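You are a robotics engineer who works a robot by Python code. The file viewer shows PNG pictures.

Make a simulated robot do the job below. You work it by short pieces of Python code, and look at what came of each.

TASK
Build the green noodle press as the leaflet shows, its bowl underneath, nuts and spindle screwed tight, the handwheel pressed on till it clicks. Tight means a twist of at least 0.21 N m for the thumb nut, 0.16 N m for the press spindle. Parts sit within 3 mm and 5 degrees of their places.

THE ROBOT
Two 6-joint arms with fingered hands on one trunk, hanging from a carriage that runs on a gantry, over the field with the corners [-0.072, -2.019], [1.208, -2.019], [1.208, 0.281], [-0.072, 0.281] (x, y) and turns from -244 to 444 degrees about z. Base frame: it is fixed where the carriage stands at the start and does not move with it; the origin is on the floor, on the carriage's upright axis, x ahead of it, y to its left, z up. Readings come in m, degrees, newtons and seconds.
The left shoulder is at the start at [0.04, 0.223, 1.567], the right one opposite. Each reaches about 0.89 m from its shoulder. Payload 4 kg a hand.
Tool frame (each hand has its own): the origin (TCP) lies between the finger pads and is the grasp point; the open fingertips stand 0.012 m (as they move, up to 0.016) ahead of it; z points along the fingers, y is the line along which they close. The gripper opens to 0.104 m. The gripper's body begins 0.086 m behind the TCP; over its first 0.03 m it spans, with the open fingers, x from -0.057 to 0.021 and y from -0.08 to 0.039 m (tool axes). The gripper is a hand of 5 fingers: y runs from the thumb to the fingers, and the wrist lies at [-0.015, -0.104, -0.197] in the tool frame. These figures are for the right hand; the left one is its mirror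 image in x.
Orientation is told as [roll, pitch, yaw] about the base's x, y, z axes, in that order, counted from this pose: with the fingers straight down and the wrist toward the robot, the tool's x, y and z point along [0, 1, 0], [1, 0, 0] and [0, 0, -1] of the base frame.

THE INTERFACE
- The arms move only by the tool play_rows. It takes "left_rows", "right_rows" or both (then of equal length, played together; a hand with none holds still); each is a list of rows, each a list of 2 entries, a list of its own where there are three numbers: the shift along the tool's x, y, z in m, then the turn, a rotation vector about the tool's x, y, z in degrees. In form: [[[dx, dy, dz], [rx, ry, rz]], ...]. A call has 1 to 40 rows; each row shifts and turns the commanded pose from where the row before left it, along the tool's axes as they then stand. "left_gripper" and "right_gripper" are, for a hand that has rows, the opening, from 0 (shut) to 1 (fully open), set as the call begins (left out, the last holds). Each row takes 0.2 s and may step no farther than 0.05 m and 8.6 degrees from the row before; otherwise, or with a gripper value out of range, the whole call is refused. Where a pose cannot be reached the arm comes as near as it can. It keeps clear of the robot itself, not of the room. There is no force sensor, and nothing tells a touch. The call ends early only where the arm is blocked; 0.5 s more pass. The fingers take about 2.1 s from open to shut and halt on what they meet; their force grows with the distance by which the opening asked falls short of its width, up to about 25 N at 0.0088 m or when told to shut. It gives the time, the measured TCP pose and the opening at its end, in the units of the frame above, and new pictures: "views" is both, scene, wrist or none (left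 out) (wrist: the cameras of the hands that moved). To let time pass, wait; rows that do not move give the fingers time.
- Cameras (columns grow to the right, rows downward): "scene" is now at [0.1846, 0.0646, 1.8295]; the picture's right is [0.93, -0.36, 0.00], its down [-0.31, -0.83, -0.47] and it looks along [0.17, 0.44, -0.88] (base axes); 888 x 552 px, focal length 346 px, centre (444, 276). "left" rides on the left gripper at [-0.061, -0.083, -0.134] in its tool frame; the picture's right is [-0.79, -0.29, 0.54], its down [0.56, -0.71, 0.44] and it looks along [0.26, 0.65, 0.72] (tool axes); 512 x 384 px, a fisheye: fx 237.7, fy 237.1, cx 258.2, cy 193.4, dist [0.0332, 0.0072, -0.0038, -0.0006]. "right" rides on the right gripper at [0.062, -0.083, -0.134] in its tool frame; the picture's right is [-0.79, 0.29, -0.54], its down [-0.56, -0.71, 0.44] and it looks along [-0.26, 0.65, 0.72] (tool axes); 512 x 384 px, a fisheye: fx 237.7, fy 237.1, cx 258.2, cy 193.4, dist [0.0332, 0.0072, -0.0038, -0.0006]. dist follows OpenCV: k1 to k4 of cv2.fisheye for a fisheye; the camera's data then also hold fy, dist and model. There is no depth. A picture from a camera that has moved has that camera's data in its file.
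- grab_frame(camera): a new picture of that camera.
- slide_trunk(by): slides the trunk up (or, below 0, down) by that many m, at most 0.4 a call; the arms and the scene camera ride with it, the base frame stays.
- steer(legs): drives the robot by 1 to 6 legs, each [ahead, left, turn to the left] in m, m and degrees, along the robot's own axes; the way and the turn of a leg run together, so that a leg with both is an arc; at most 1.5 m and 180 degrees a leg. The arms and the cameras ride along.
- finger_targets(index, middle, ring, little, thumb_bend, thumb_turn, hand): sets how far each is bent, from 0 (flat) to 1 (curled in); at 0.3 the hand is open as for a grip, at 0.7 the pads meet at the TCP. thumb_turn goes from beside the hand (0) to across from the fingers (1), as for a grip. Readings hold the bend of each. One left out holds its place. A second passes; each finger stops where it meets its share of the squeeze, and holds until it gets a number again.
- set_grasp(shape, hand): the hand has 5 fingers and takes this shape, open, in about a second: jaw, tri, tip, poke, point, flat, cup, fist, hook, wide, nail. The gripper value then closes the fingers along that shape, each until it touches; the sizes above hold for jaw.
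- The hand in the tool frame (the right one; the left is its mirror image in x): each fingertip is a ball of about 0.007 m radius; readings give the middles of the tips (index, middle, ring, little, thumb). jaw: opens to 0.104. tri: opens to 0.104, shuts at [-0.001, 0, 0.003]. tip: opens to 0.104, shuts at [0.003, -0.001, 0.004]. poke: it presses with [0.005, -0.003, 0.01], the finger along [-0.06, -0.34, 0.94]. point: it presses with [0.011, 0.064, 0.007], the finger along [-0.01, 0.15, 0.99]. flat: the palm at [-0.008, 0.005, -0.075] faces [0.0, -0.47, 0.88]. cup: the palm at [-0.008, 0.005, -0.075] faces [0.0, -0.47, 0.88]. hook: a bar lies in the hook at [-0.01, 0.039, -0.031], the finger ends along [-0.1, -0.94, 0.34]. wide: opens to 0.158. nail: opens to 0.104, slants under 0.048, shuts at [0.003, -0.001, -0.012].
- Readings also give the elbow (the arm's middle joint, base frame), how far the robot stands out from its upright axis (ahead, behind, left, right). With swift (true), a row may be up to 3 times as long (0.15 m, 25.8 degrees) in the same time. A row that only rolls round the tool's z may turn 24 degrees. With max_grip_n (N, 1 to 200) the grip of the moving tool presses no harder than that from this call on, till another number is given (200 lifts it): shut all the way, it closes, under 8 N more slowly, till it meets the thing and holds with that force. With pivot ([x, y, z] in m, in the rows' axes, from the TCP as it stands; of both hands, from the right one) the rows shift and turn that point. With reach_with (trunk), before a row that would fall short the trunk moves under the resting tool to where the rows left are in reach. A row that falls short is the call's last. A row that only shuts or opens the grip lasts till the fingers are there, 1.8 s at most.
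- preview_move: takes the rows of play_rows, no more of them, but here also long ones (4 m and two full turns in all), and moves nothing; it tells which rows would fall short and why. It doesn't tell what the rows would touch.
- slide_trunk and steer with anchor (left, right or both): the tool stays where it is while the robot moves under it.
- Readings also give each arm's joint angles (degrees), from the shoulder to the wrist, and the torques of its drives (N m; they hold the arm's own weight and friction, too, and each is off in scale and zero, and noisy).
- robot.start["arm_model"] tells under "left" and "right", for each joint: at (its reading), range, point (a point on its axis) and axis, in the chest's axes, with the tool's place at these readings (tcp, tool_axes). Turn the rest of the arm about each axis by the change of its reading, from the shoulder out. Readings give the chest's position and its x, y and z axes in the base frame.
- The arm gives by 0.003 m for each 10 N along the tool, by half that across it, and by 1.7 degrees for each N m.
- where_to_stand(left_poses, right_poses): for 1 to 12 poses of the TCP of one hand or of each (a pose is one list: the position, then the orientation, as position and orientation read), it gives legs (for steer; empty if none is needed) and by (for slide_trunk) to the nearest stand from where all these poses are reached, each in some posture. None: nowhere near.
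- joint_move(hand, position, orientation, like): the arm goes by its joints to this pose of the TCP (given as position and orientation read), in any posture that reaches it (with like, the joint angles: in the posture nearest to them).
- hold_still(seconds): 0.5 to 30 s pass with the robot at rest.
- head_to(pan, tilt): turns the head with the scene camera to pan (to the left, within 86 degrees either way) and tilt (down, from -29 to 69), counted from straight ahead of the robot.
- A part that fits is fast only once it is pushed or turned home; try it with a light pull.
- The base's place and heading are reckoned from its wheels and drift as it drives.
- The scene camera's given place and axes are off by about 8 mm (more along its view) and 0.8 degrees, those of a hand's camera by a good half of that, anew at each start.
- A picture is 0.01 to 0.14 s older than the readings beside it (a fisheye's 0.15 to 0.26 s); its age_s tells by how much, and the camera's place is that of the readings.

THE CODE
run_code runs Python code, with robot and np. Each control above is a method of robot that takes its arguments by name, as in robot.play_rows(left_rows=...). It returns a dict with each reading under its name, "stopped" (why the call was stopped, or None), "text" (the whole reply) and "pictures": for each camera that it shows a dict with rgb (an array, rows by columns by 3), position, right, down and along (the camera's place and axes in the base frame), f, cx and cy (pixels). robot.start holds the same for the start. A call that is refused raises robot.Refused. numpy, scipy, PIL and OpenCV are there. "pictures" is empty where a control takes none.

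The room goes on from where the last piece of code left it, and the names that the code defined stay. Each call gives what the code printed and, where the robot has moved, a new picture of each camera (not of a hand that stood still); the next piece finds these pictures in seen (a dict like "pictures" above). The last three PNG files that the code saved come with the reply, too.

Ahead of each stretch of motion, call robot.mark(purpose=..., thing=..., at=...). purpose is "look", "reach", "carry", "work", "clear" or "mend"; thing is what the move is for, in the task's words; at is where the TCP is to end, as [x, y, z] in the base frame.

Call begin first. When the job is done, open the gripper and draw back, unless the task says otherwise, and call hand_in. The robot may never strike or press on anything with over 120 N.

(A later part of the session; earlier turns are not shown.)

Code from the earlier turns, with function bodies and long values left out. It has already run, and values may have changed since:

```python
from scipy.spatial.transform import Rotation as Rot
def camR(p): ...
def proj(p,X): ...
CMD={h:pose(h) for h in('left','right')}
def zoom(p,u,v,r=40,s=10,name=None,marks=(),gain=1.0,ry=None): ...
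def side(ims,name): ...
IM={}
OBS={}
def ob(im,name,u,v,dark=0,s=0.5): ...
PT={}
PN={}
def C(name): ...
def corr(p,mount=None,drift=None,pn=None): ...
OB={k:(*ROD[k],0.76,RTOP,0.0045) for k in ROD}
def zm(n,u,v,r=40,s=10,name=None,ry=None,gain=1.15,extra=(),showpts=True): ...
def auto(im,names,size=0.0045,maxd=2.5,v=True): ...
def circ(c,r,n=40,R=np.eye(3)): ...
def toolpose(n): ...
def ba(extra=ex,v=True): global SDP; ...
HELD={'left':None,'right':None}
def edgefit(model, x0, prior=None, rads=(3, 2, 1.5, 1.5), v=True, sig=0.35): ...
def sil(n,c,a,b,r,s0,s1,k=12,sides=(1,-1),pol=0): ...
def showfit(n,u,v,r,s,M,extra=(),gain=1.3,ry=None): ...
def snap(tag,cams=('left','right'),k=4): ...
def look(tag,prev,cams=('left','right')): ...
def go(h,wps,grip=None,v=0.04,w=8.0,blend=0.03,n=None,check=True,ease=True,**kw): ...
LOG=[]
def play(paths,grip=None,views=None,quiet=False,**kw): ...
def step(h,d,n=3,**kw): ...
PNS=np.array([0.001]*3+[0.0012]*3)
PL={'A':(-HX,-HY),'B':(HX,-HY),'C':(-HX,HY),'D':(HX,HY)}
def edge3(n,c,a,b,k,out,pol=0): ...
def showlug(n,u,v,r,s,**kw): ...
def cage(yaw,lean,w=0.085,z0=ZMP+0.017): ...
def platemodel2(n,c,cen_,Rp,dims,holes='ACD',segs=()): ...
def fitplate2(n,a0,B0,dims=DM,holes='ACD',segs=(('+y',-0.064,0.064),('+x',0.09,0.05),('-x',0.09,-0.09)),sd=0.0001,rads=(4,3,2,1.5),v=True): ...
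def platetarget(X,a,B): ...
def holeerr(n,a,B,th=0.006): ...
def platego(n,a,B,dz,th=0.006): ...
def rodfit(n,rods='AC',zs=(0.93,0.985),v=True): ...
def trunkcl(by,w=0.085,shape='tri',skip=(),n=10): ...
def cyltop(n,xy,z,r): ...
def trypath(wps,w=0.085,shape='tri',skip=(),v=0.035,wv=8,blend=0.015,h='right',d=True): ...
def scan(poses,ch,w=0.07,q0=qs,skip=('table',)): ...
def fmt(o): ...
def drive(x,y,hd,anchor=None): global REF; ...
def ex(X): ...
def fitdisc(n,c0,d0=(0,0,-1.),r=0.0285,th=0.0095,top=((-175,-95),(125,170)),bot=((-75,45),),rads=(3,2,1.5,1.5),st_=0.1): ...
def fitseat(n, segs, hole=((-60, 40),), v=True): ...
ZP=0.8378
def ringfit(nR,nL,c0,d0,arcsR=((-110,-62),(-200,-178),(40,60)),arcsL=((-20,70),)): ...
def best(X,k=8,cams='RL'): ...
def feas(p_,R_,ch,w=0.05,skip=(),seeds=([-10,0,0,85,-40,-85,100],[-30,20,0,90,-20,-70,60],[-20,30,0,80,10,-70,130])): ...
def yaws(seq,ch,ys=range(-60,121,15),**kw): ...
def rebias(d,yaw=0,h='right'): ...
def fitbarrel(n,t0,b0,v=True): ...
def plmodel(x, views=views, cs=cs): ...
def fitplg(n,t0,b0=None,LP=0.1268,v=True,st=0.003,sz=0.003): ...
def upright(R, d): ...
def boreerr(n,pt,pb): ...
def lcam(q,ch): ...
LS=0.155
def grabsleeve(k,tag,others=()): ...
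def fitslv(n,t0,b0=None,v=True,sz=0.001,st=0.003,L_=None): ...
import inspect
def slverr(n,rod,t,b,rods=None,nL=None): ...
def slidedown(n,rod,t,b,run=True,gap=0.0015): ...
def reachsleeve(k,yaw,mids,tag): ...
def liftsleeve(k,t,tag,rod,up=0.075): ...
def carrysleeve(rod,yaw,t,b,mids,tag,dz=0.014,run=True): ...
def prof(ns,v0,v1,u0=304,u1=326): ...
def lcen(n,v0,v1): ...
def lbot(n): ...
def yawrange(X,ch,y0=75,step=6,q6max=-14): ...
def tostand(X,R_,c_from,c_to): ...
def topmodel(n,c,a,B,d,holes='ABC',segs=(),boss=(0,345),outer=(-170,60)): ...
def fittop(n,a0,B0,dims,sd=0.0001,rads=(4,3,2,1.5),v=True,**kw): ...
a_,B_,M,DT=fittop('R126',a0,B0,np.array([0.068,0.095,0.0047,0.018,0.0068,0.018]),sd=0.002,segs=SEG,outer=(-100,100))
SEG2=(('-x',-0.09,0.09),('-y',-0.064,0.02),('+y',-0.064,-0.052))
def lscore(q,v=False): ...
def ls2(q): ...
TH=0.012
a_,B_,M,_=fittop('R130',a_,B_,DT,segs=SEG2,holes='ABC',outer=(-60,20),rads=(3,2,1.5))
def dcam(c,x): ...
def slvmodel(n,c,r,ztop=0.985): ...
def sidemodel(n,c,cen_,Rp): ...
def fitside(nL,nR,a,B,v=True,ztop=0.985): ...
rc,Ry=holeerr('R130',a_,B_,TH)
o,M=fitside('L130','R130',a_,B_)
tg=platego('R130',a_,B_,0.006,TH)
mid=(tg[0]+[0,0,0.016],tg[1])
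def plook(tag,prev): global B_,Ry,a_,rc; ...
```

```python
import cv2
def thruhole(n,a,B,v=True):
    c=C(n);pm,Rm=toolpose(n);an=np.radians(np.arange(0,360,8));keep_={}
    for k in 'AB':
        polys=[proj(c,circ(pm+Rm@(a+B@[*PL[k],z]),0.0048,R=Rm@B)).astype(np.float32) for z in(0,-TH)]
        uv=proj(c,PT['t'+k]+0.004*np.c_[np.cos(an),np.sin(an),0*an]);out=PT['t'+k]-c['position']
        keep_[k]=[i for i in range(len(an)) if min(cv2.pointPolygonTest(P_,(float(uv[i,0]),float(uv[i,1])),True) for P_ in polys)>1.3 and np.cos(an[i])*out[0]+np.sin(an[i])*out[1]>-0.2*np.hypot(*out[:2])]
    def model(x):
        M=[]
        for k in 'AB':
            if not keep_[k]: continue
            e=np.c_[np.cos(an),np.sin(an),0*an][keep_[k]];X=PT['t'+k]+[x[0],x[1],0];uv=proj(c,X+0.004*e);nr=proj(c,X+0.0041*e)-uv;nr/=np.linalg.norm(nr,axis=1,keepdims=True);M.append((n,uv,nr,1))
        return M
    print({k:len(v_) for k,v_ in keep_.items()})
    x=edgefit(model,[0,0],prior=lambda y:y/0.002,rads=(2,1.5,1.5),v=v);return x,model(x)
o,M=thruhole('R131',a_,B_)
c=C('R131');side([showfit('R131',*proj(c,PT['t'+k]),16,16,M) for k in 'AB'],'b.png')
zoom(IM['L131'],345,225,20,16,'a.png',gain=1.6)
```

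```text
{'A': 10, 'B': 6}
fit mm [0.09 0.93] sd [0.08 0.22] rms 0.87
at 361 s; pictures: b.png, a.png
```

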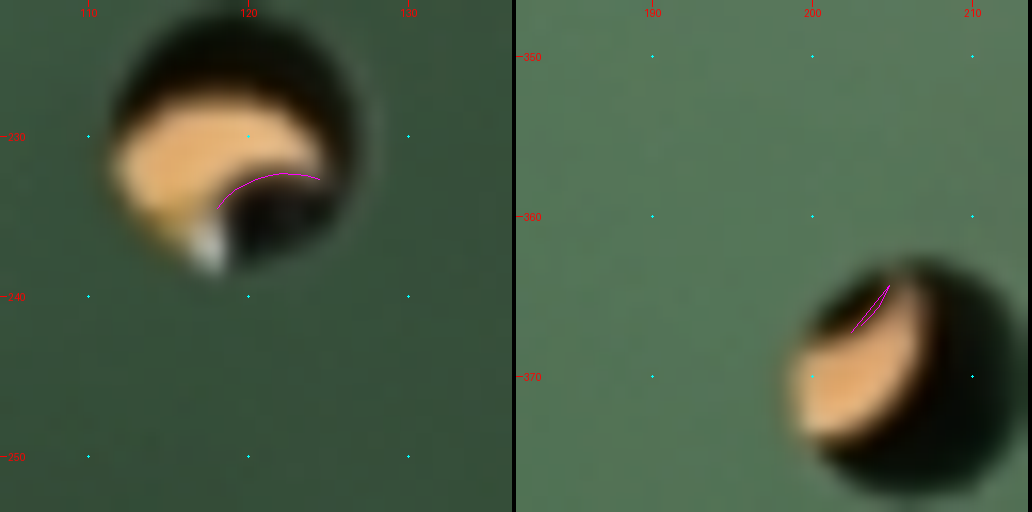

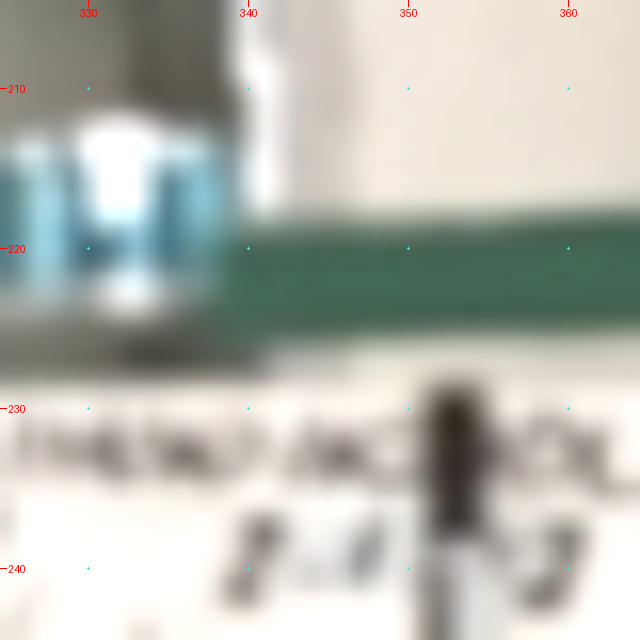

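```python
def fitside(nL,nR,a,B,v=True,ztop=0.985):
    c=C(nL);p,R=toolpose(nR);c0_=p+R@a;Rp=R@B
    def model(x): return slvmodel(nL,dcam(c,x),x[6],ztop)+sidemodel(nL,dcam(c,x),c0_+x[7:10],Rp)[1:]
    x=edgefit(model,np.r_[np.zeros(6),0.01,0,0,0],prior=lambda y:np.r_[y[:3]/0.001,y[3:6]/0.0002,(y[6]-0.01)/0.0005,y[7:10]/[0.0007,0.003,0.002]],v=v);return x[7:10],model(x)
fitside('L131','R131',a_,B_)
step('right',[0.0009,0.0029,-0.0032],n=2)
plook('132','131');o,M=thruhole('R132',a_,B_)
```

```text
fit mm [ 0.8  -0.16  0.28  0.01 -0.11 -0.13  9.87  0.12  0.   -1.13] sd [0.44 0.46 0.9  0.13 0.18 0.11 0.08 0.7  0.29 1.02] rms 0.7
right [0.2168 0.516  1.0499] [-0.8, 0.6, 120.9] err mm [ 3.9  1.1 -0.6] deg 0.97 w 0.0268 q [5.6, 37.8, 0.0, 107.2, 43.0, -72.7, -5.9]
Traceback (most recent call last):
  File "code263", line 7, in plook
    look(tag,prev)
    ~~~~^^^^^^^^^^
  File "code48", line 25, in look
    for c in cams: transfer(c[0].upper()+prev,c[0].upper()+tag,v=False)
                   ~~~~~~~~^^^^^^^^^^^^^^^^^^^^^^^^^^^^^^^^^^^^^^^^^^^^
  File "code45", line 9, in transfer
    g=uv+proj(C(b),X)-proj(C(a),X);o,st,er=klt(a,b,uv,g,11);t=[]
         ~~~~^^^^^^^^
  File "code2", line 14, in proj
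    X=np.asarray(X,float); c=(X-p['position'])@camR(p)
                              ~^~~~~~~~~~~~~~
ValueError: operands could not be broadcast together with shapes (0,) (3,)
at 362 s; pictures: scene, right
```

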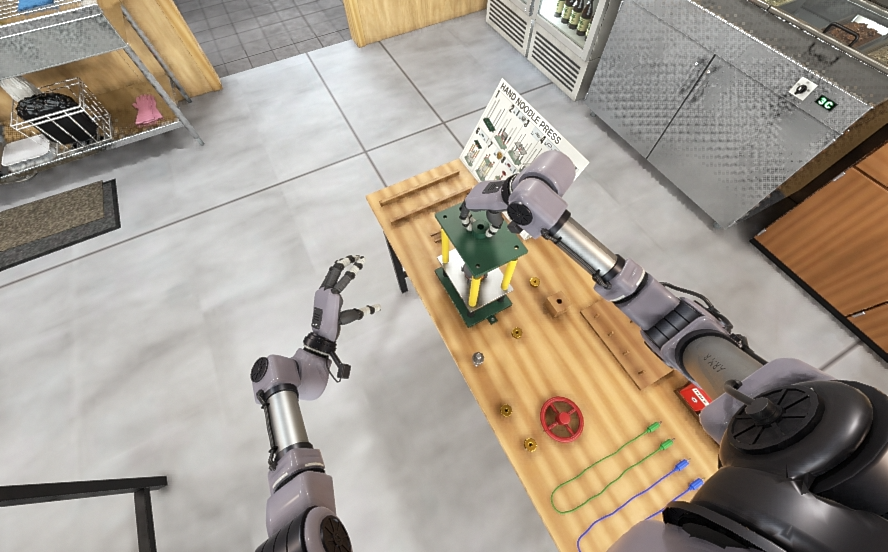

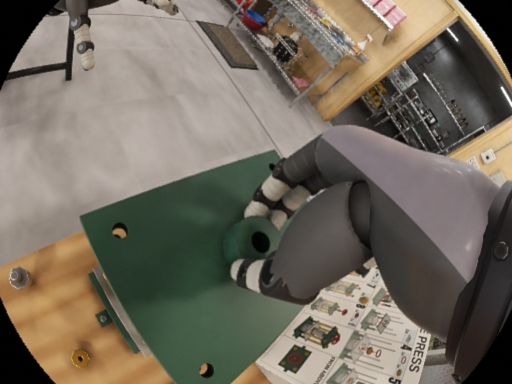

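```python
def plook(tag,prev):
    global a_,B_,rc,Ry
    look(tag,prev,cams=('right',));snap(tag,cams=('left',));PN['L'+tag]=PN['L130'].copy()
    a_,B_,M,_=fittop('R'+tag,a_,B_,DT,segs=SEG2,holes='ABC',outer=(-60,20),rads=(3,2,1.5));print(a_,[n for (i,n) in OBS if i=='R'+tag])
    rc,Ry=holeerr('R'+tag,a_,B_,TH)
    o,M2=fitside('L'+tag,'R'+tag,a_,B_);showfit('L'+tag,410,235,80,5.5,M2).crop((0,200,880,700)).save('a.png')
    c=C('R'+tag);ex_=[proj(c,circ(PT['t'+k],0.004)) for k in 'AB'];pm,Rm=toolpose('R'+tag)
    ex_+=[proj(c,circ(pm+Rm@(a_+B_@[*PL[k],-TH]),0.0047,R=Rm@B_)) for k in 'AB']
    side([zoom(IM['R'+tag],*proj(c,PT['t'+k]),16,16,marks=ex_,gain=1.3) for k in 'AB'],'b.png')
OBS.pop(('R124','gA'),None)
plook('132','131');o,M=thruhole('R132',a_,B_)
```

```text
fit mm [-2.73  0.47 15.04 -0.07 -0.09  0.02 68.   95.11  4.8  18.2   7.67 19.58] sd [0.05 0.05 0.12 0.12 0.35 0.08 0.08 0.06 0.04 0.09 0.05 0.09] rms 0.6
[-0.0027  0.0005  0.015 ] ['sR', 'n2']
holes-tips mm {'A': [-0.9, 2.5, 3.5], 'B': [-0.9, 2.5, 3.9], 'C': [-0.6, 2.3, 3.4], 'D': [-0.4, 2.2, 3.8]} rot [-0.04 -0.19 -0.14]
fit mm [ 1.01  0.04 -0.12 -0.   -0.04 -0.06  9.84  0.1   0.53  0.5 ] sd [0.44 0.44 0.9  0.13 0.18 0.11 0.08 0.7  0.29 1.03] rms 0.81
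{'A': 8, 'B': 3}
fit mm [-0.13 -0.3 ] sd [0.12 0.11] rms 0.27
at 362 s; pictures: a.png, b.png
```

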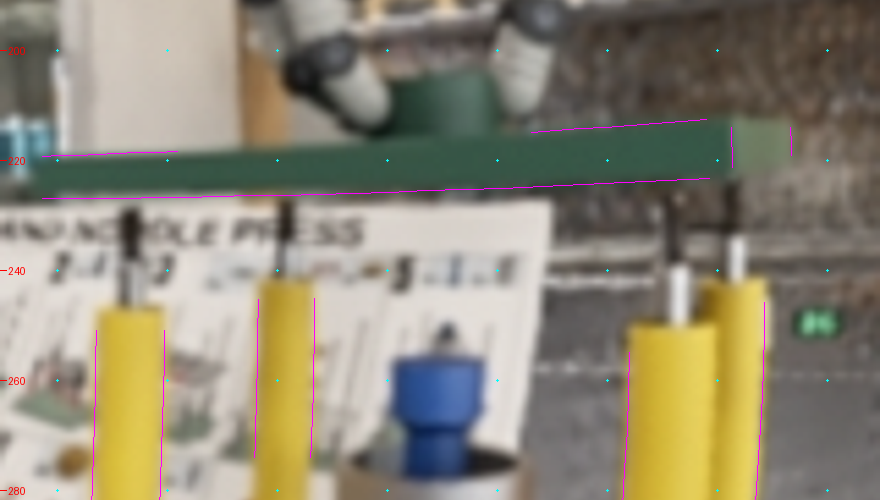

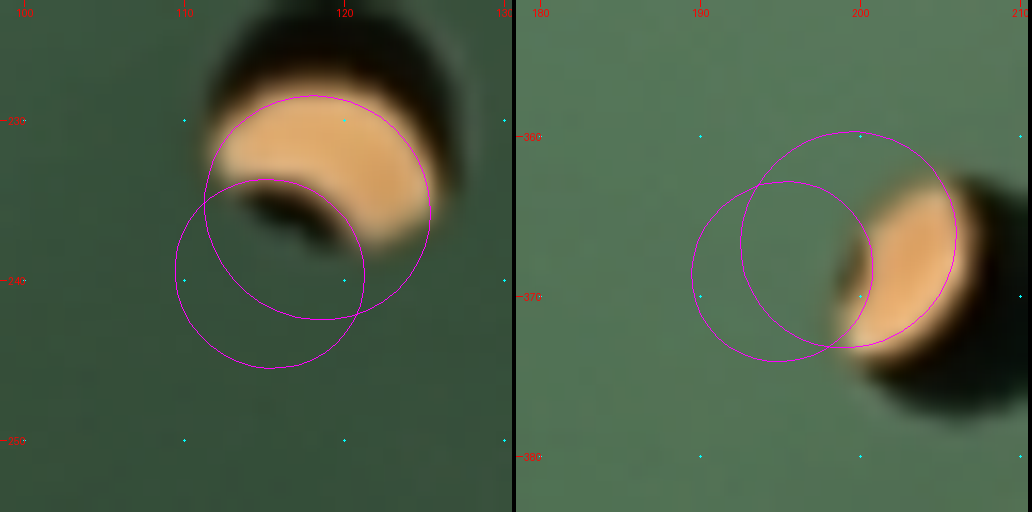

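```python
p,R=CMD['right']
play({'right':[(p+np.array(d)*1e-3,R) for d in[(0.5,-1.2,-2.0),(0.6,-1.9,-4.0),(0.6,-2.4,-5.5),(0.6,-2.7,-6.5)]]})
print(LOG[-2]['tq'],LOG[-1]['tq'])
plook('133','132')
```

```text
right [0.2167 0.513  1.0447] [-0.7, 0.6, 120.9] err mm [3.2 0.8 0.7] deg 1.00 w 0.0268 q [4.6, 37.9, 0.0, 107.2, 43.0, -71.6, -6.0]
[14.25 12.11 -0.05  9.1  -1.15  1.86  0.47] [13.32 13.45  0.01  9.24 -1.42  1.58  0.3 ]
fit mm [-2.68  0.48 15.    0.04  0.58 -0.13 67.97 95.12  4.72 18.15  7.68 19.58] sd [0.05 0.05 0.11 0.11 0.35 0.08 0.08 0.06 0.03 0.08 0.05 0.09] rms 0.68
[-0.0027  0.0005  0.015 ] ['sR', 'n2']
holes-tips mm {'A': [0.7, -0.1, -1.5], 'B': [0.8, -0.1, -1.6], 'C': [0.9, -0.3, -2.1], 'D': [1.1, -0.4, -2.3]} rot [-0.24  0.12 -0.11]
fit mm [ 1.11 -0.53 -0.06  0.03 -0.11 -0.04  9.93  0.26  0.46  0.23] sd [0.44 0.45 0.9  0.13 0.18 0.11 0.08 0.7  0.29 1.02] rms 0.67
at 363 s; pictures: scene, right, a.png, b.png
```

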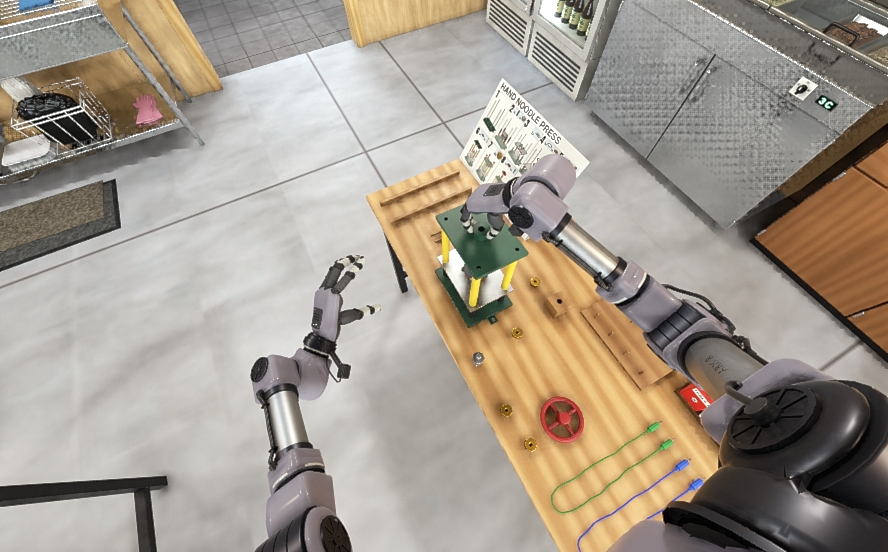

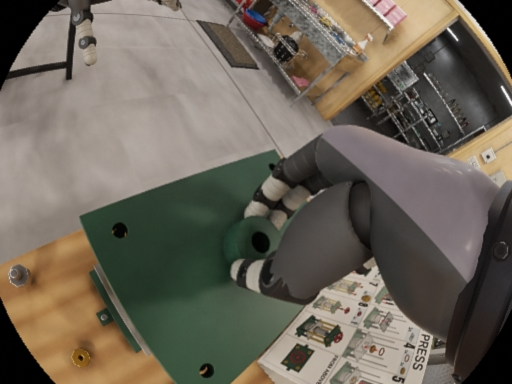

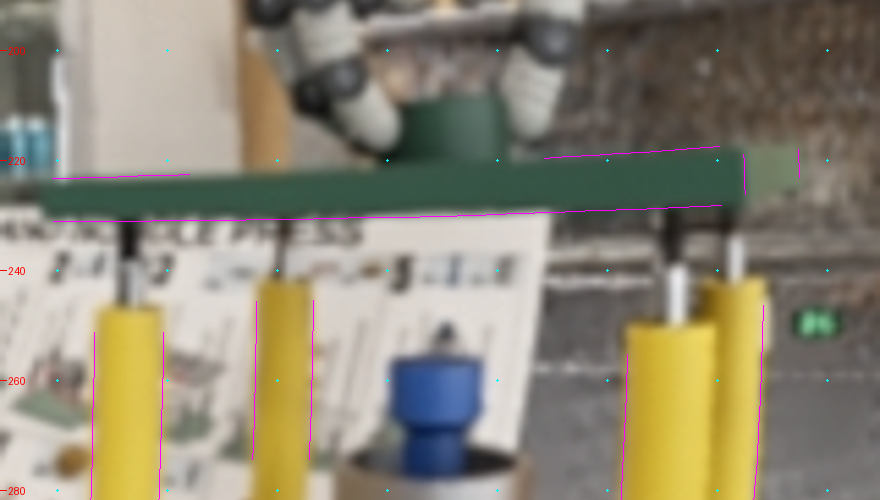

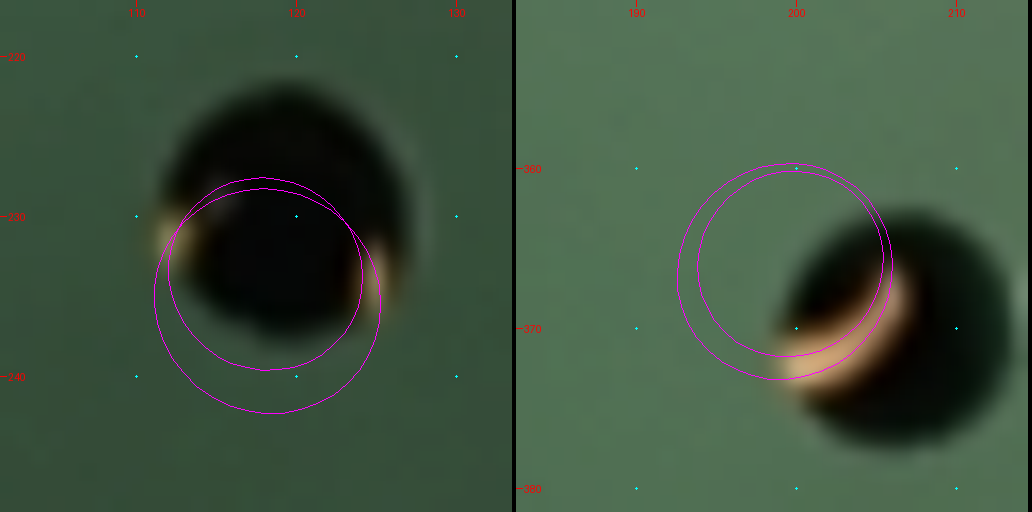

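```python
p,R=CMD['right']
play({'right':[(p+np.array(d)*1e-3,R) for d in[(-0.4,0,-2.0),(-0.7,0,-6.0),(-0.7,0,-11),(-0.7,0,-15),(-0.7,0,-18)]]})
print(LOG[-2]['tq'],LOG[-1]['tq'])
plook('134','133')
```

```text
right [0.2167 0.5133 1.0302] [-1.0, 0.3, 120.9] err mm [3.9 1.1 4.2] deg 0.70 w 0.0269 q [4.0, 36.3, 0.0, 106.1, 41.6, -70.3, -7.3]
[13.32 13.45  0.01  9.24 -1.42  1.58  0.3 ] [ 8.03  9.02 -0.35  5.98 -0.64  0.74  0.33]
fit mm [-3.11  0.52 14.74  0.31 -0.67 -0.02 68.06 95.1   4.9  18.12  7.68 19.58] sd [0.06 0.08 0.16 0.16 0.41 0.1  0.09 0.08 0.07 0.09 0.05 0.09] rms 0.72
[-0.0031  0.0005  0.0147] ['sR', 'n2']
holes-tips mm {'A': [0.4, -0.7, -15.8], 'B': [0.5, -0.7, -15.0], 'C': [0.7, -0.9, -15.5], 'D': [0.8, -1.0, -14.8]} rot [ 0.07 -0.4  -0.12]
fit mm [ 0.84 -1.09 -0.24 -0.03  0.01  0.02  9.88  0.01  0.94  0.97] sd [0.44 0.46 0.9  0.11 0.18 0.11 0.08 0.69 0.33 1.01] rms 0.76
at 364 s; pictures: scene, right, a.png, b.png
```

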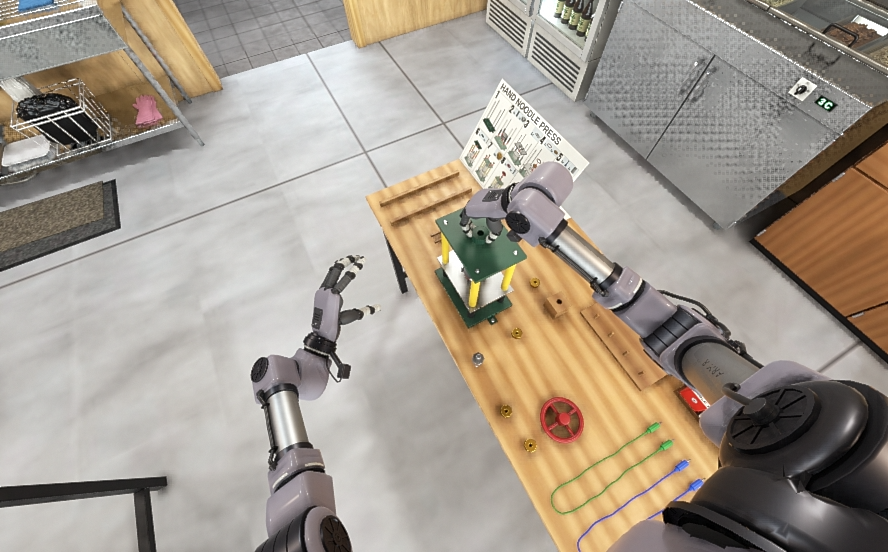

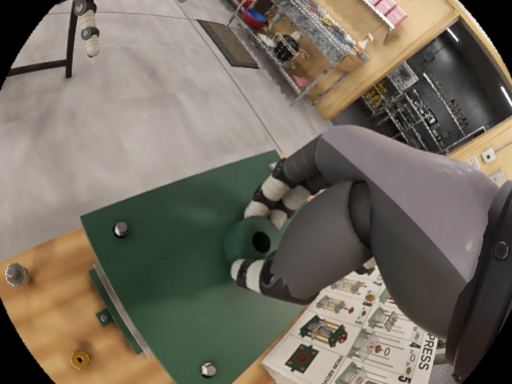

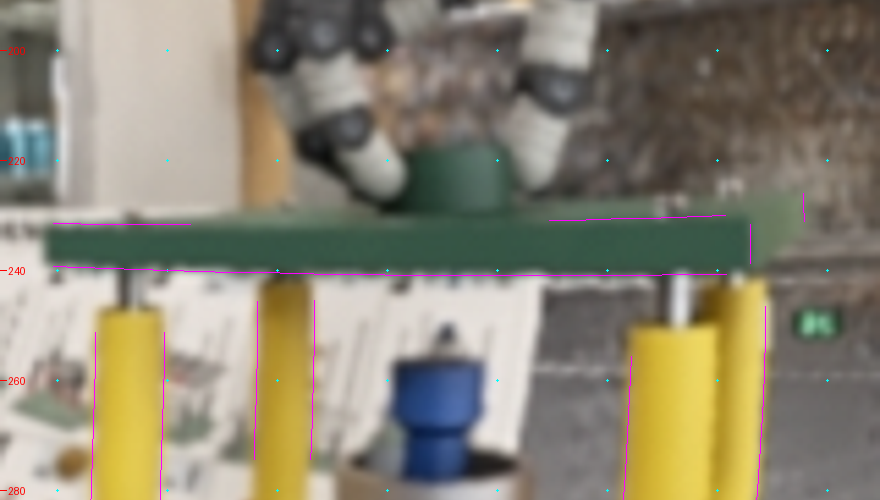

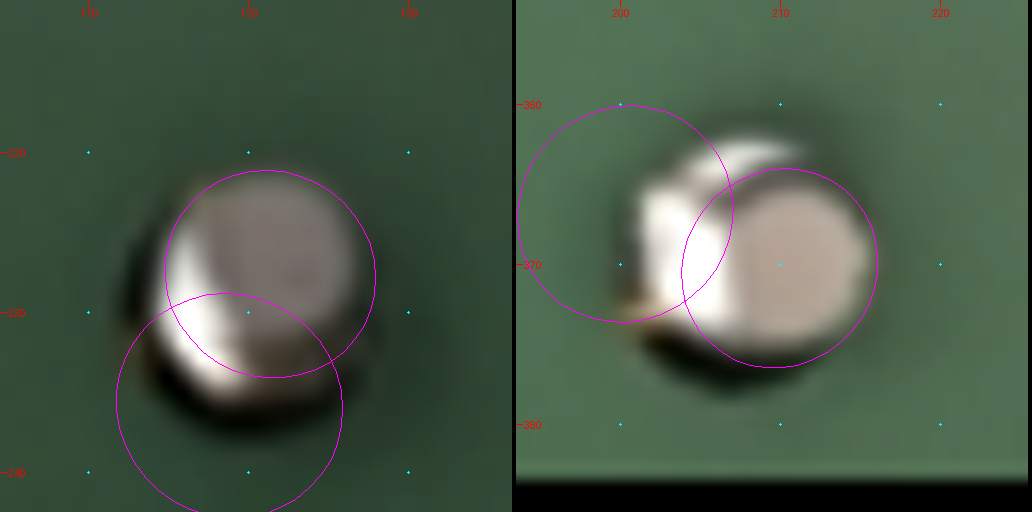

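```python
p,R=CMD['right']
play({'right':[(p+np.array(d)*1e-3,R) for d in[(-0.7,0.1,1.0),(-1.4,0.2,1.0),(-1.4,0.2,0.0)]]})
print(LOG[-2]['tq'],LOG[-1]['tq'])
plook('135','134')
```

```text
right [0.2164 0.5138 1.03  ] [-0.9, 0.5, 120.8] err mm [5.  1.4 4. ] deg 0.92 w 0.0266 q [4.4, 36.0, 0.0, 105.8, 41.4, -70.7, -7.5]
[ 8.03  9.02 -0.35  5.98 -0.64  0.74  0.33] [ 9.55  8.88 -0.12  5.08 -0.47  0.93  0.35]
fit mm [-3.17  0.09 14.33  0.    0.29 -0.05 68.06 95.15  4.87 18.1   7.7  19.55] sd [0.06 0.08 0.16 0.16 0.41 0.1  0.09 0.07 0.07 0.09 0.05 0.1 ] rms 0.77
[-0.0032  0.0001  0.0143] ['sR', 'n2']
holes-tips mm {'A': [0.7, 0.1, -14.3], 'B': [0.8, 0.1, -13.7], 'C': [1.0, -0.1, -14.7], 'D': [1.2, -0.1, -14.2]} rot [-0.17 -0.29 -0.11]
fit mm [ 1.03 -0.55  0.08 -0.19 -0.01  0.01  9.89 -0.01  0.23 -0.3 ] sd [0.44 0.46 0.9  0.12 0.18 0.11 0.08 0.69 0.35 1.01] rms 0.76
at 365 s; pictures: scene, a.png, b.png
```

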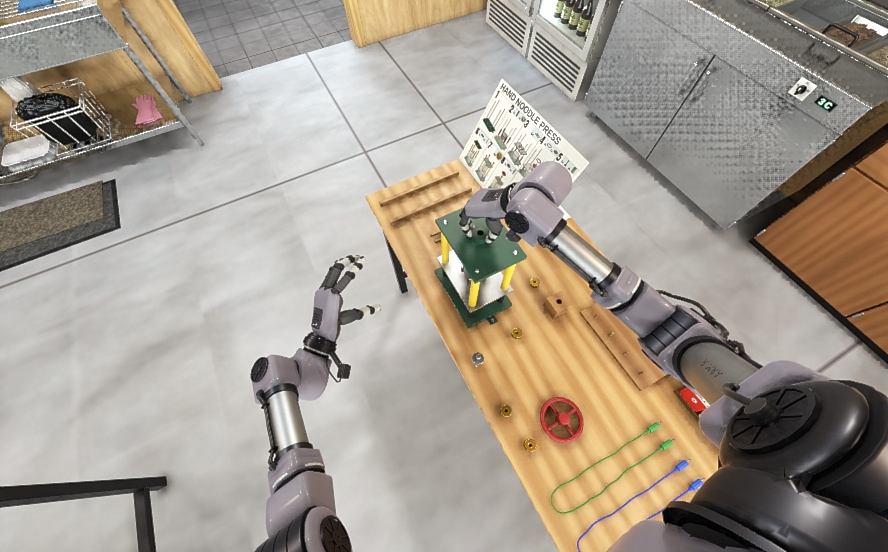

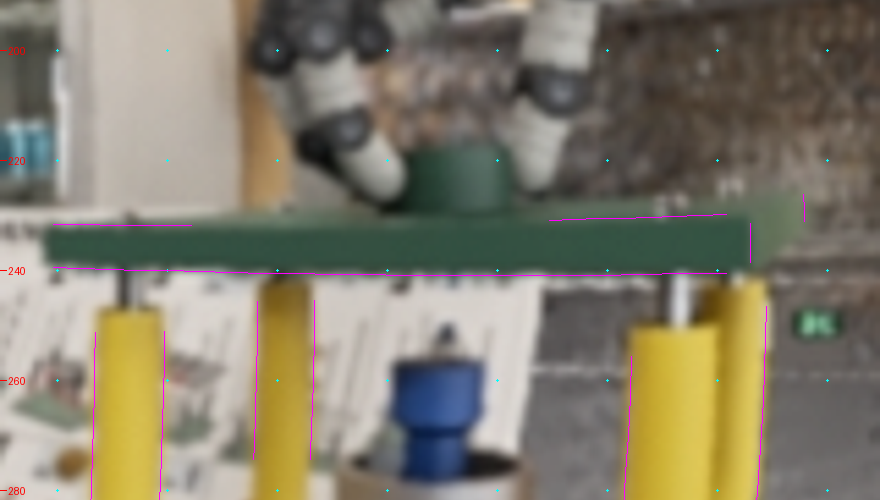

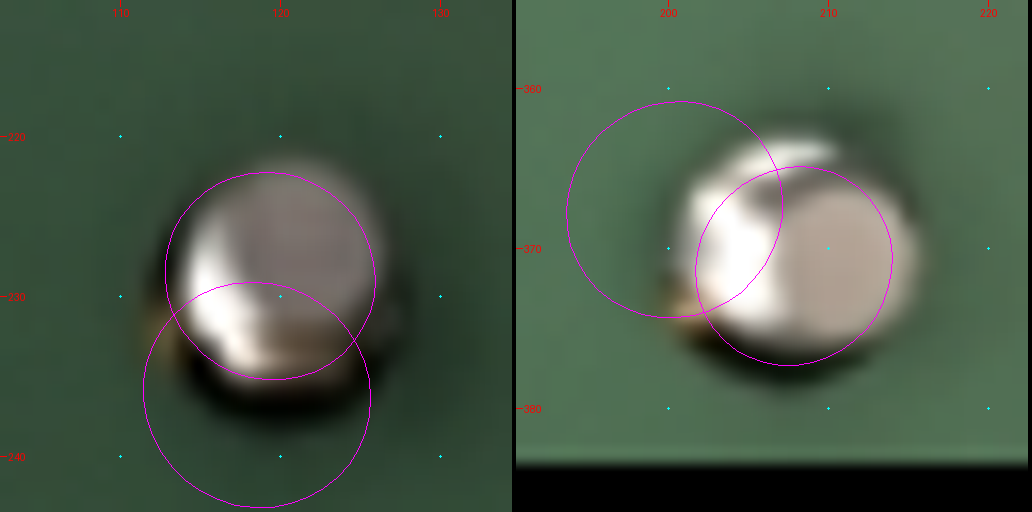

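```python
p,R=CMD['right']
play({'right':[(p+np.array(d)*1e-3,R) for d in[(0,0.5,2.0),(-0.2,1.2,3.0),(-0.2,1.4,3.0),(0,1.2,1.5),(0.2,1.0,0.0)]]})
print(LOG[-2]['tq'],LOG[-1]['tq'])
plook('136','135')
```

```text
right [0.2146 0.5138 1.0247] [-0.7, 0.6, 120.9] err mm [ 3.   0.4 -1.3] deg 1.00 w 0.0266 q [4.6, 35.4, 0.0, 104.7, 41.3, -70.3, -8.2]
[ 9.55  8.88 -0.12  5.08 -0.47  0.93  0.35] [13.65 11.06  0.15  9.24 -1.1   1.79  0.33]
fit mm [-2.98  0.33 15.6  -0.97  1.18  0.84 68.04 95.24  4.92 18.26  7.68 19.54] sd [0.07 0.1  0.19 0.18 0.43 0.11 0.1  0.09 0.08 0.09 0.05 0.1 ] rms 0.74
[-0.003   0.0003  0.0156] ['sR', 'n2']
holes-tips mm {'A': [-1.2, 0.8, -21.2], 'B': [-1.1, 0.1, -22.3], 'C': [0.3, 0.7, -21.7], 'D': [0.4, -0.2, -22.9]} rot [-0.21  0.69 -0.57]
fit mm [ 1.03 -1.36 -0.09  0.01 -0.06 -0.03  9.83  0.15  0.14  0.37] sd [0.44 0.46 0.9  0.12 0.18 0.11 0.08 0.69 0.31 1.01] rms 0.74
at 366 s; pictures: scene, right, a.png, b.png
```

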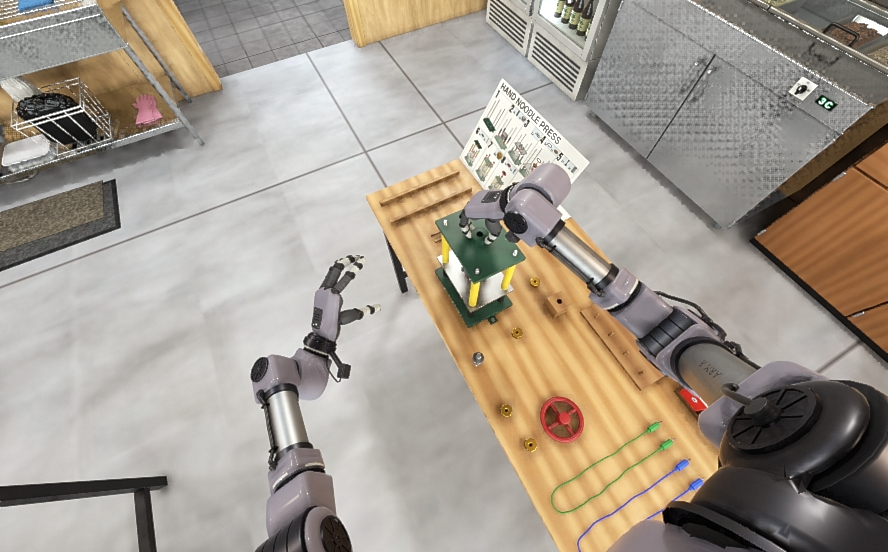

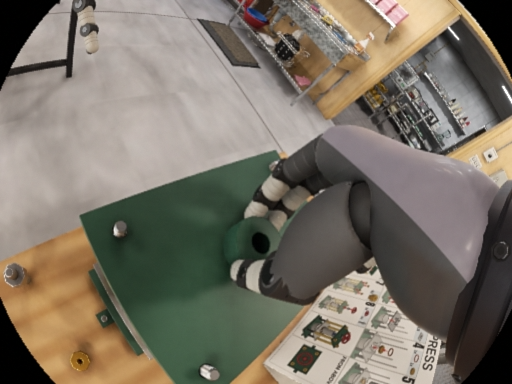

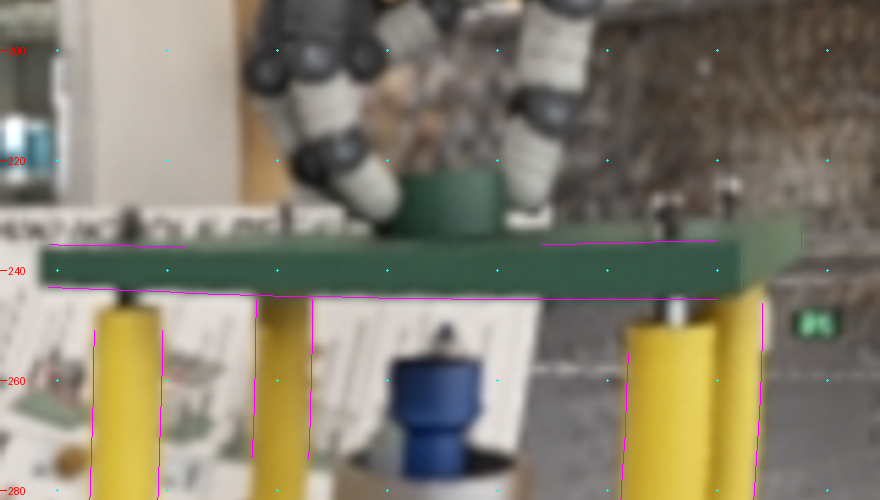

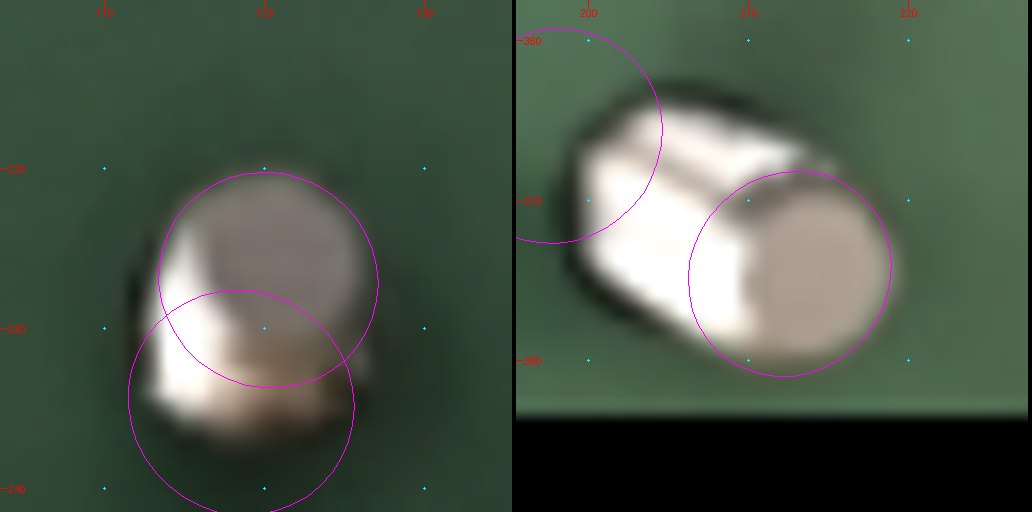

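```python
p,R=CMD['right']
play({'right':[(p+np.array(d)*1e-3,R) for d in[(0.2,0,-2.5),(0.3,0,-6.0),(0.3,0,-8.5)]]})
print(LOG[-2]['tq'],LOG[-1]['tq'])
plook('137','136')
```

```text
right [0.2145 0.5142 1.0203] [-0.8, 0.5, 120.9] err mm [2.6 0.8 2.8] deg 0.88 w 0.0265 q [4.2, 35.0, 0.0, 104.3, 41.0, -69.6, -8.7]
[13.65 11.06  0.15  9.24 -1.1   1.79  0.33] [11.92 11.32  0.36  7.66 -0.99  0.98  0.45]
fit mm [-3.13  0.16 15.06  0.5  -1.7  -0.13 68.06 95.16  4.97 18.2   7.7  19.54] sd [0.07 0.09 0.17 0.17 0.42 0.11 0.1  0.08 0.07 0.09 0.05 0.1 ] rms 0.74
[-0.0031  0.0002  0.0151] ['sR', 'n2']
holes-tips mm {'A': [-0.8, 1.3, -26.5], 'B': [-0.7, 0.6, -25.9], 'C': [0.5, 1.1, -25.9], 'D': [0.6, 0.4, -25.4]} rot [ 0.2  -0.3  -0.49]
fit mm [ 0.8  -1.56  0.19  0.04 -0.12  0.07  9.8   0.16 -0.2  -0.78] sd [0.44 0.46 0.9  0.12 0.18 0.11 0.08 0.69 0.32 1.02] rms 0.68
at 367 s; pictures: scene, right, a.png, b.png
```

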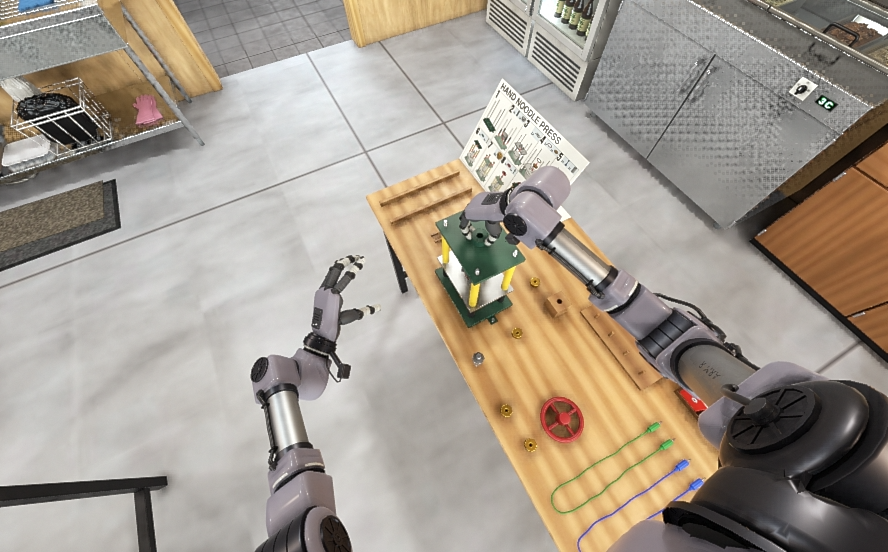

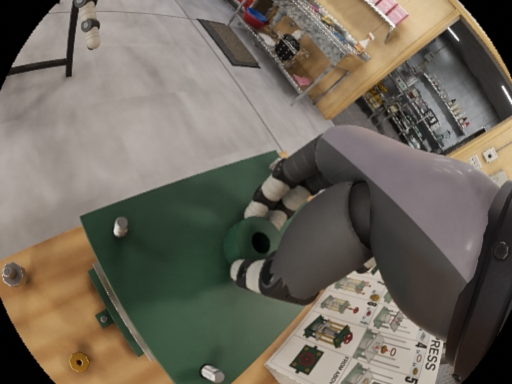

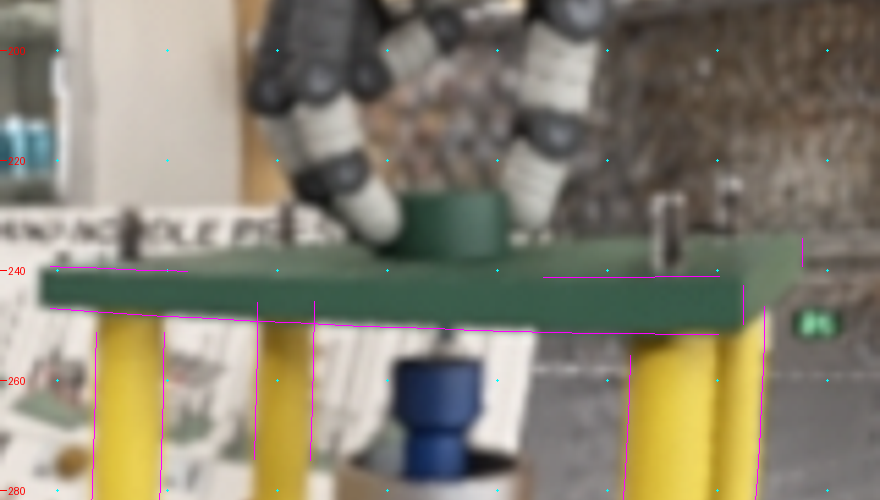

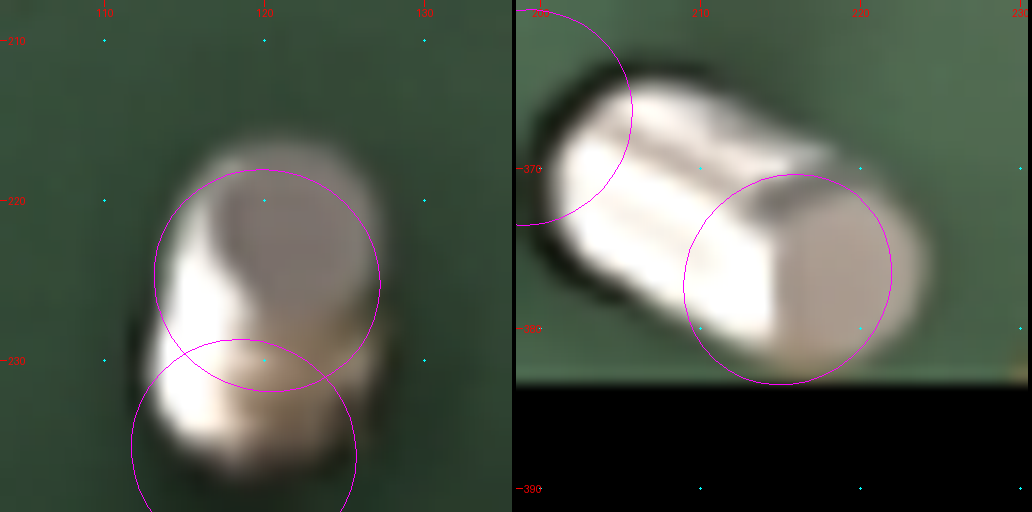

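```python
ZT=ZP+LS+TH;print(ZT,PT['tA'][2]-ZT)
pm,Rm=toolpose('R137');print(pm+Rm@a_)
CT=np.r_[rc[:2],ZT]
for i,(x,y) in enumerate([(x,y) for x in(-0.045,0,0.045) for y in(-0.072,-0.036,0,0.036,0.072)]): OB['tp%d'%i]=(CT[0]+x,CT[1]+y,0.993,ZT,0.0285)
OB['boss']=(CT[0],CT[1],ZT,ZT+0.018,0.0197)
for k in('n1','n2','n3','n4'): OB[k]=(*PT[k][:2],0.741,0.76,0.015)
HELD['right']=None
ims=[]
for n,k in[('L126','n1'),('L76','n2'),('L61','n2'),('R125','n1'),('R124','n2'),('R137','n2')]:
    c=C(n);uv=proj(c,PT[k]-[0,0,0.008]);print(n,k,uv.round(),np.linalg.norm(c['position']-PT[k]).round(3),c['position'].round(2));ims.append(zoom(IM[n],*uv,14,9,gain=1.3))
side(ims,'a.png')
# closest looks at any nut so far
L_=[]
for n in IM:
    if n[0] in 'RL':
        c=C(n)
        for k in('n1','n2','n3','n4'):
            d=PT[k]-c['position'];uv=proj(c,PT[k])
            if d@c['along']>0 and 20<uv[0]<490 and 20<uv[1]<365: L_.append((round(np.linalg.norm(d),3),n,k,round(np.degrees(np.arcsin(-d[2]/np.linalg.norm(d)))),uv.round().tolist()))
print(sorted(L_)[:14]);print(sorted([l for l in L_ if l[3]<45])[:14])
```

```text
1.0048 0.01459163181687595
[0.2184 0.5164 1.0054]
L126 n1 [454. 264.] 0.706 [-0.28  0.61  0.93]
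L76 n2 [373. 338.] 0.54 [-0.21  0.38  1.03]
L61 n2 [463. 299.] 0.62 [-0.32  0.41  0.98]
R125 n1 [ 93. 309.] 0.448 [0.41 0.46 1.21]
R124 n2 [213. 367.] 0.375 [0.09 0.37 1.1 ]
R137 n2 [ 79. 361.] 0.404 [0.2  0.41 1.15]
[(np.float64(0.193), 'R78', 'n1', 79, [136.0, 350.0]), (np.float64(0.199), 'R8', 'n1', 65, [70.0, 196.0]), (np.float64(0.202), 'R15', 'n2', 61, [180.0, 211.0]), (np.float64(0.224), 'R79', 'n1', 81, [133.0, 345.0]), (np.float64(0.228), 'R7', 'n1', 66, [64.0, 209.0]), (np.float64(0.231), 'R14', 'n2', 65, [173.0, 220.0]), (np.float64(0.251), 'R32', 'n2', 55, [384.0, 314.0]), (np.float64(0.256), 'R77', 'n1', 82, [132.0, 336.0]), (np.float64(0.265), 'R83', 'n2', 63, [37.0, 202.0]), (np.float64(0.276), 'R13', 'n1', 49, [347.0, 222.0]), (np.float64(0.292), 'R84', 'n2', 66, [41.0, 214.0]), (np.float64(0.305), 'R82', 'n2', 66, [46.0, 213.0]), (np.float64(0.307), 'R15', 'n1', 35, [314.0, 206.0]), (np.float64(0.321), 'R43', 'n2', 30, [371.0, 289.0])]
[(np.float64(0.307), 'R15', 'n1', 35, [314.0, 206.0]), (np.float64(0.321), 'R43', 'n2', 30, [371.0, 289.0]), (np.float64(0.322), 'R42', 'n2', 30, [368.0, 290.0]), (np.float64(0.325), 'R41', 'n2', 32, [361.0, 289.0]), (np.float64(0.327), 'R14', 'n1', 40, [300.0, 212.0]), (np.float64(0.334), 'R43', 'n1', 29, [324.0, 167.0]), (np.float64(0.336), 'R42', 'n1', 29, [322.0, 169.0]), (np.float64(0.339), 'R41', 'n1', 30, [316.0, 169.0]), (np.float64(0.347), 'R32', 'n1', 36, [383.0, 189.0]), (np.float64(0.349), 'R26', 'n2', 35, [479.0, 289.0]), (np.float64(0.35), 'R66', 'n2', 40, [329.0, 293.0]), (np.float64(0.352), 'R69', 'n2', 18, [320.0, 92.0]), (np.float64(0.354), 'R70', 'n2', 18, [322.0, 90.0]), (np.float64(0.355), 'R83', 'n1', 42, [104.0, 89.0])]
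at 367 s; pictures: a.png
```

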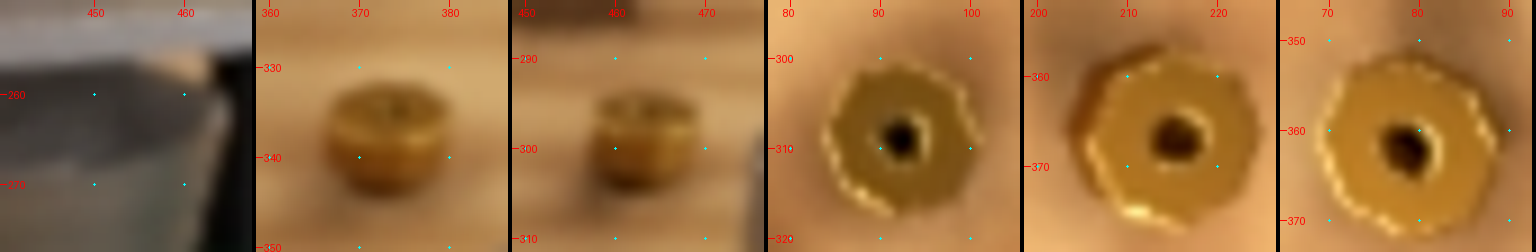

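```python
ims=[]
for n,k in[('R78','n1'),('R15','n2'),('R43','n2'),('R69','n2')]:
    c=C(n);uv=proj(c,PT[k]-[0,0,0.008]);mk=[proj(c,circ(PT[k]-[0,0,z],r)) for z,r in((0,0.0145),(0.018,0.009))];ims.append(zoom(IM[n],*uv,24,8,gain=1.3,marks=mk if n in('R43','R15') else []))
side(ims,'a.png')
SP=np.array([0.112,0.313,0.79]);L_=[]
for n in IM:
    if n[0] in 'RL':
        c=C(n);d=SP-c['position'];uv=proj(c,SP)
        if d@c['along']>0 and 20<uv[0]<490 and 20<uv[1]<365: L_.append((round(float(np.linalg.norm(d)),3),n,round(np.degrees(np.arcsin(-d[2]/np.linalg.norm(d)))),uv.round().tolist()))
print(sorted(L_)[:25])
side([zoom(IM[n],*proj(C(n),SP),36,5,gain=1.3) for n in('R73','L61','L76','L89')],'b.png')
```

```text
[(0.213, 'R15', 43, [35.0, 104.0]), (0.236, 'R14', 49, [43.0, 127.0]), (0.305, 'R69', 15, [393.0, 169.0]), (0.307, 'R70', 15, [395.0, 166.0]), (0.312, 'R124', 79, [111.0, 362.0]), (0.314, 'R71', 19, [378.0, 177.0]), (0.319, 'R68', 19, [380.0, 179.0]), (0.327, 'R67', 23, [366.0, 187.0]), (0.335, 'R73', 34, [357.0, 357.0]), (0.35, 'R72', 38, [340.0, 357.0]), (0.352, 'R74', 38, [337.0, 358.0]), (0.383, 'R75', 43, [313.0, 356.0]), (0.406, 'L87', 36, [393.0, 362.0]), (0.406, 'L88', 36, [393.0, 362.0]), (0.406, 'L89', 36, [394.0, 363.0]), (0.407, 'L76', 36, [393.0, 362.0]), (0.407, 'L77', 36, [393.0, 362.0]), (0.407, 'L78', 36, [393.0, 362.0]), (0.407, 'L80', 36, [393.0, 363.0]), (0.407, 'L81', 36, [393.0, 363.0]), (0.407, 'L82', 36, [394.0, 362.0]), (0.407, 'L83', 36, [393.0, 363.0]), (0.407, 'L84', 36, [393.0, 363.0]), (0.407, 'L85', 36, [393.0, 362.0]), (0.407, 'L86', 36, [393.0, 362.0])]
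at 367 s; pictures: a.png, b.png
```

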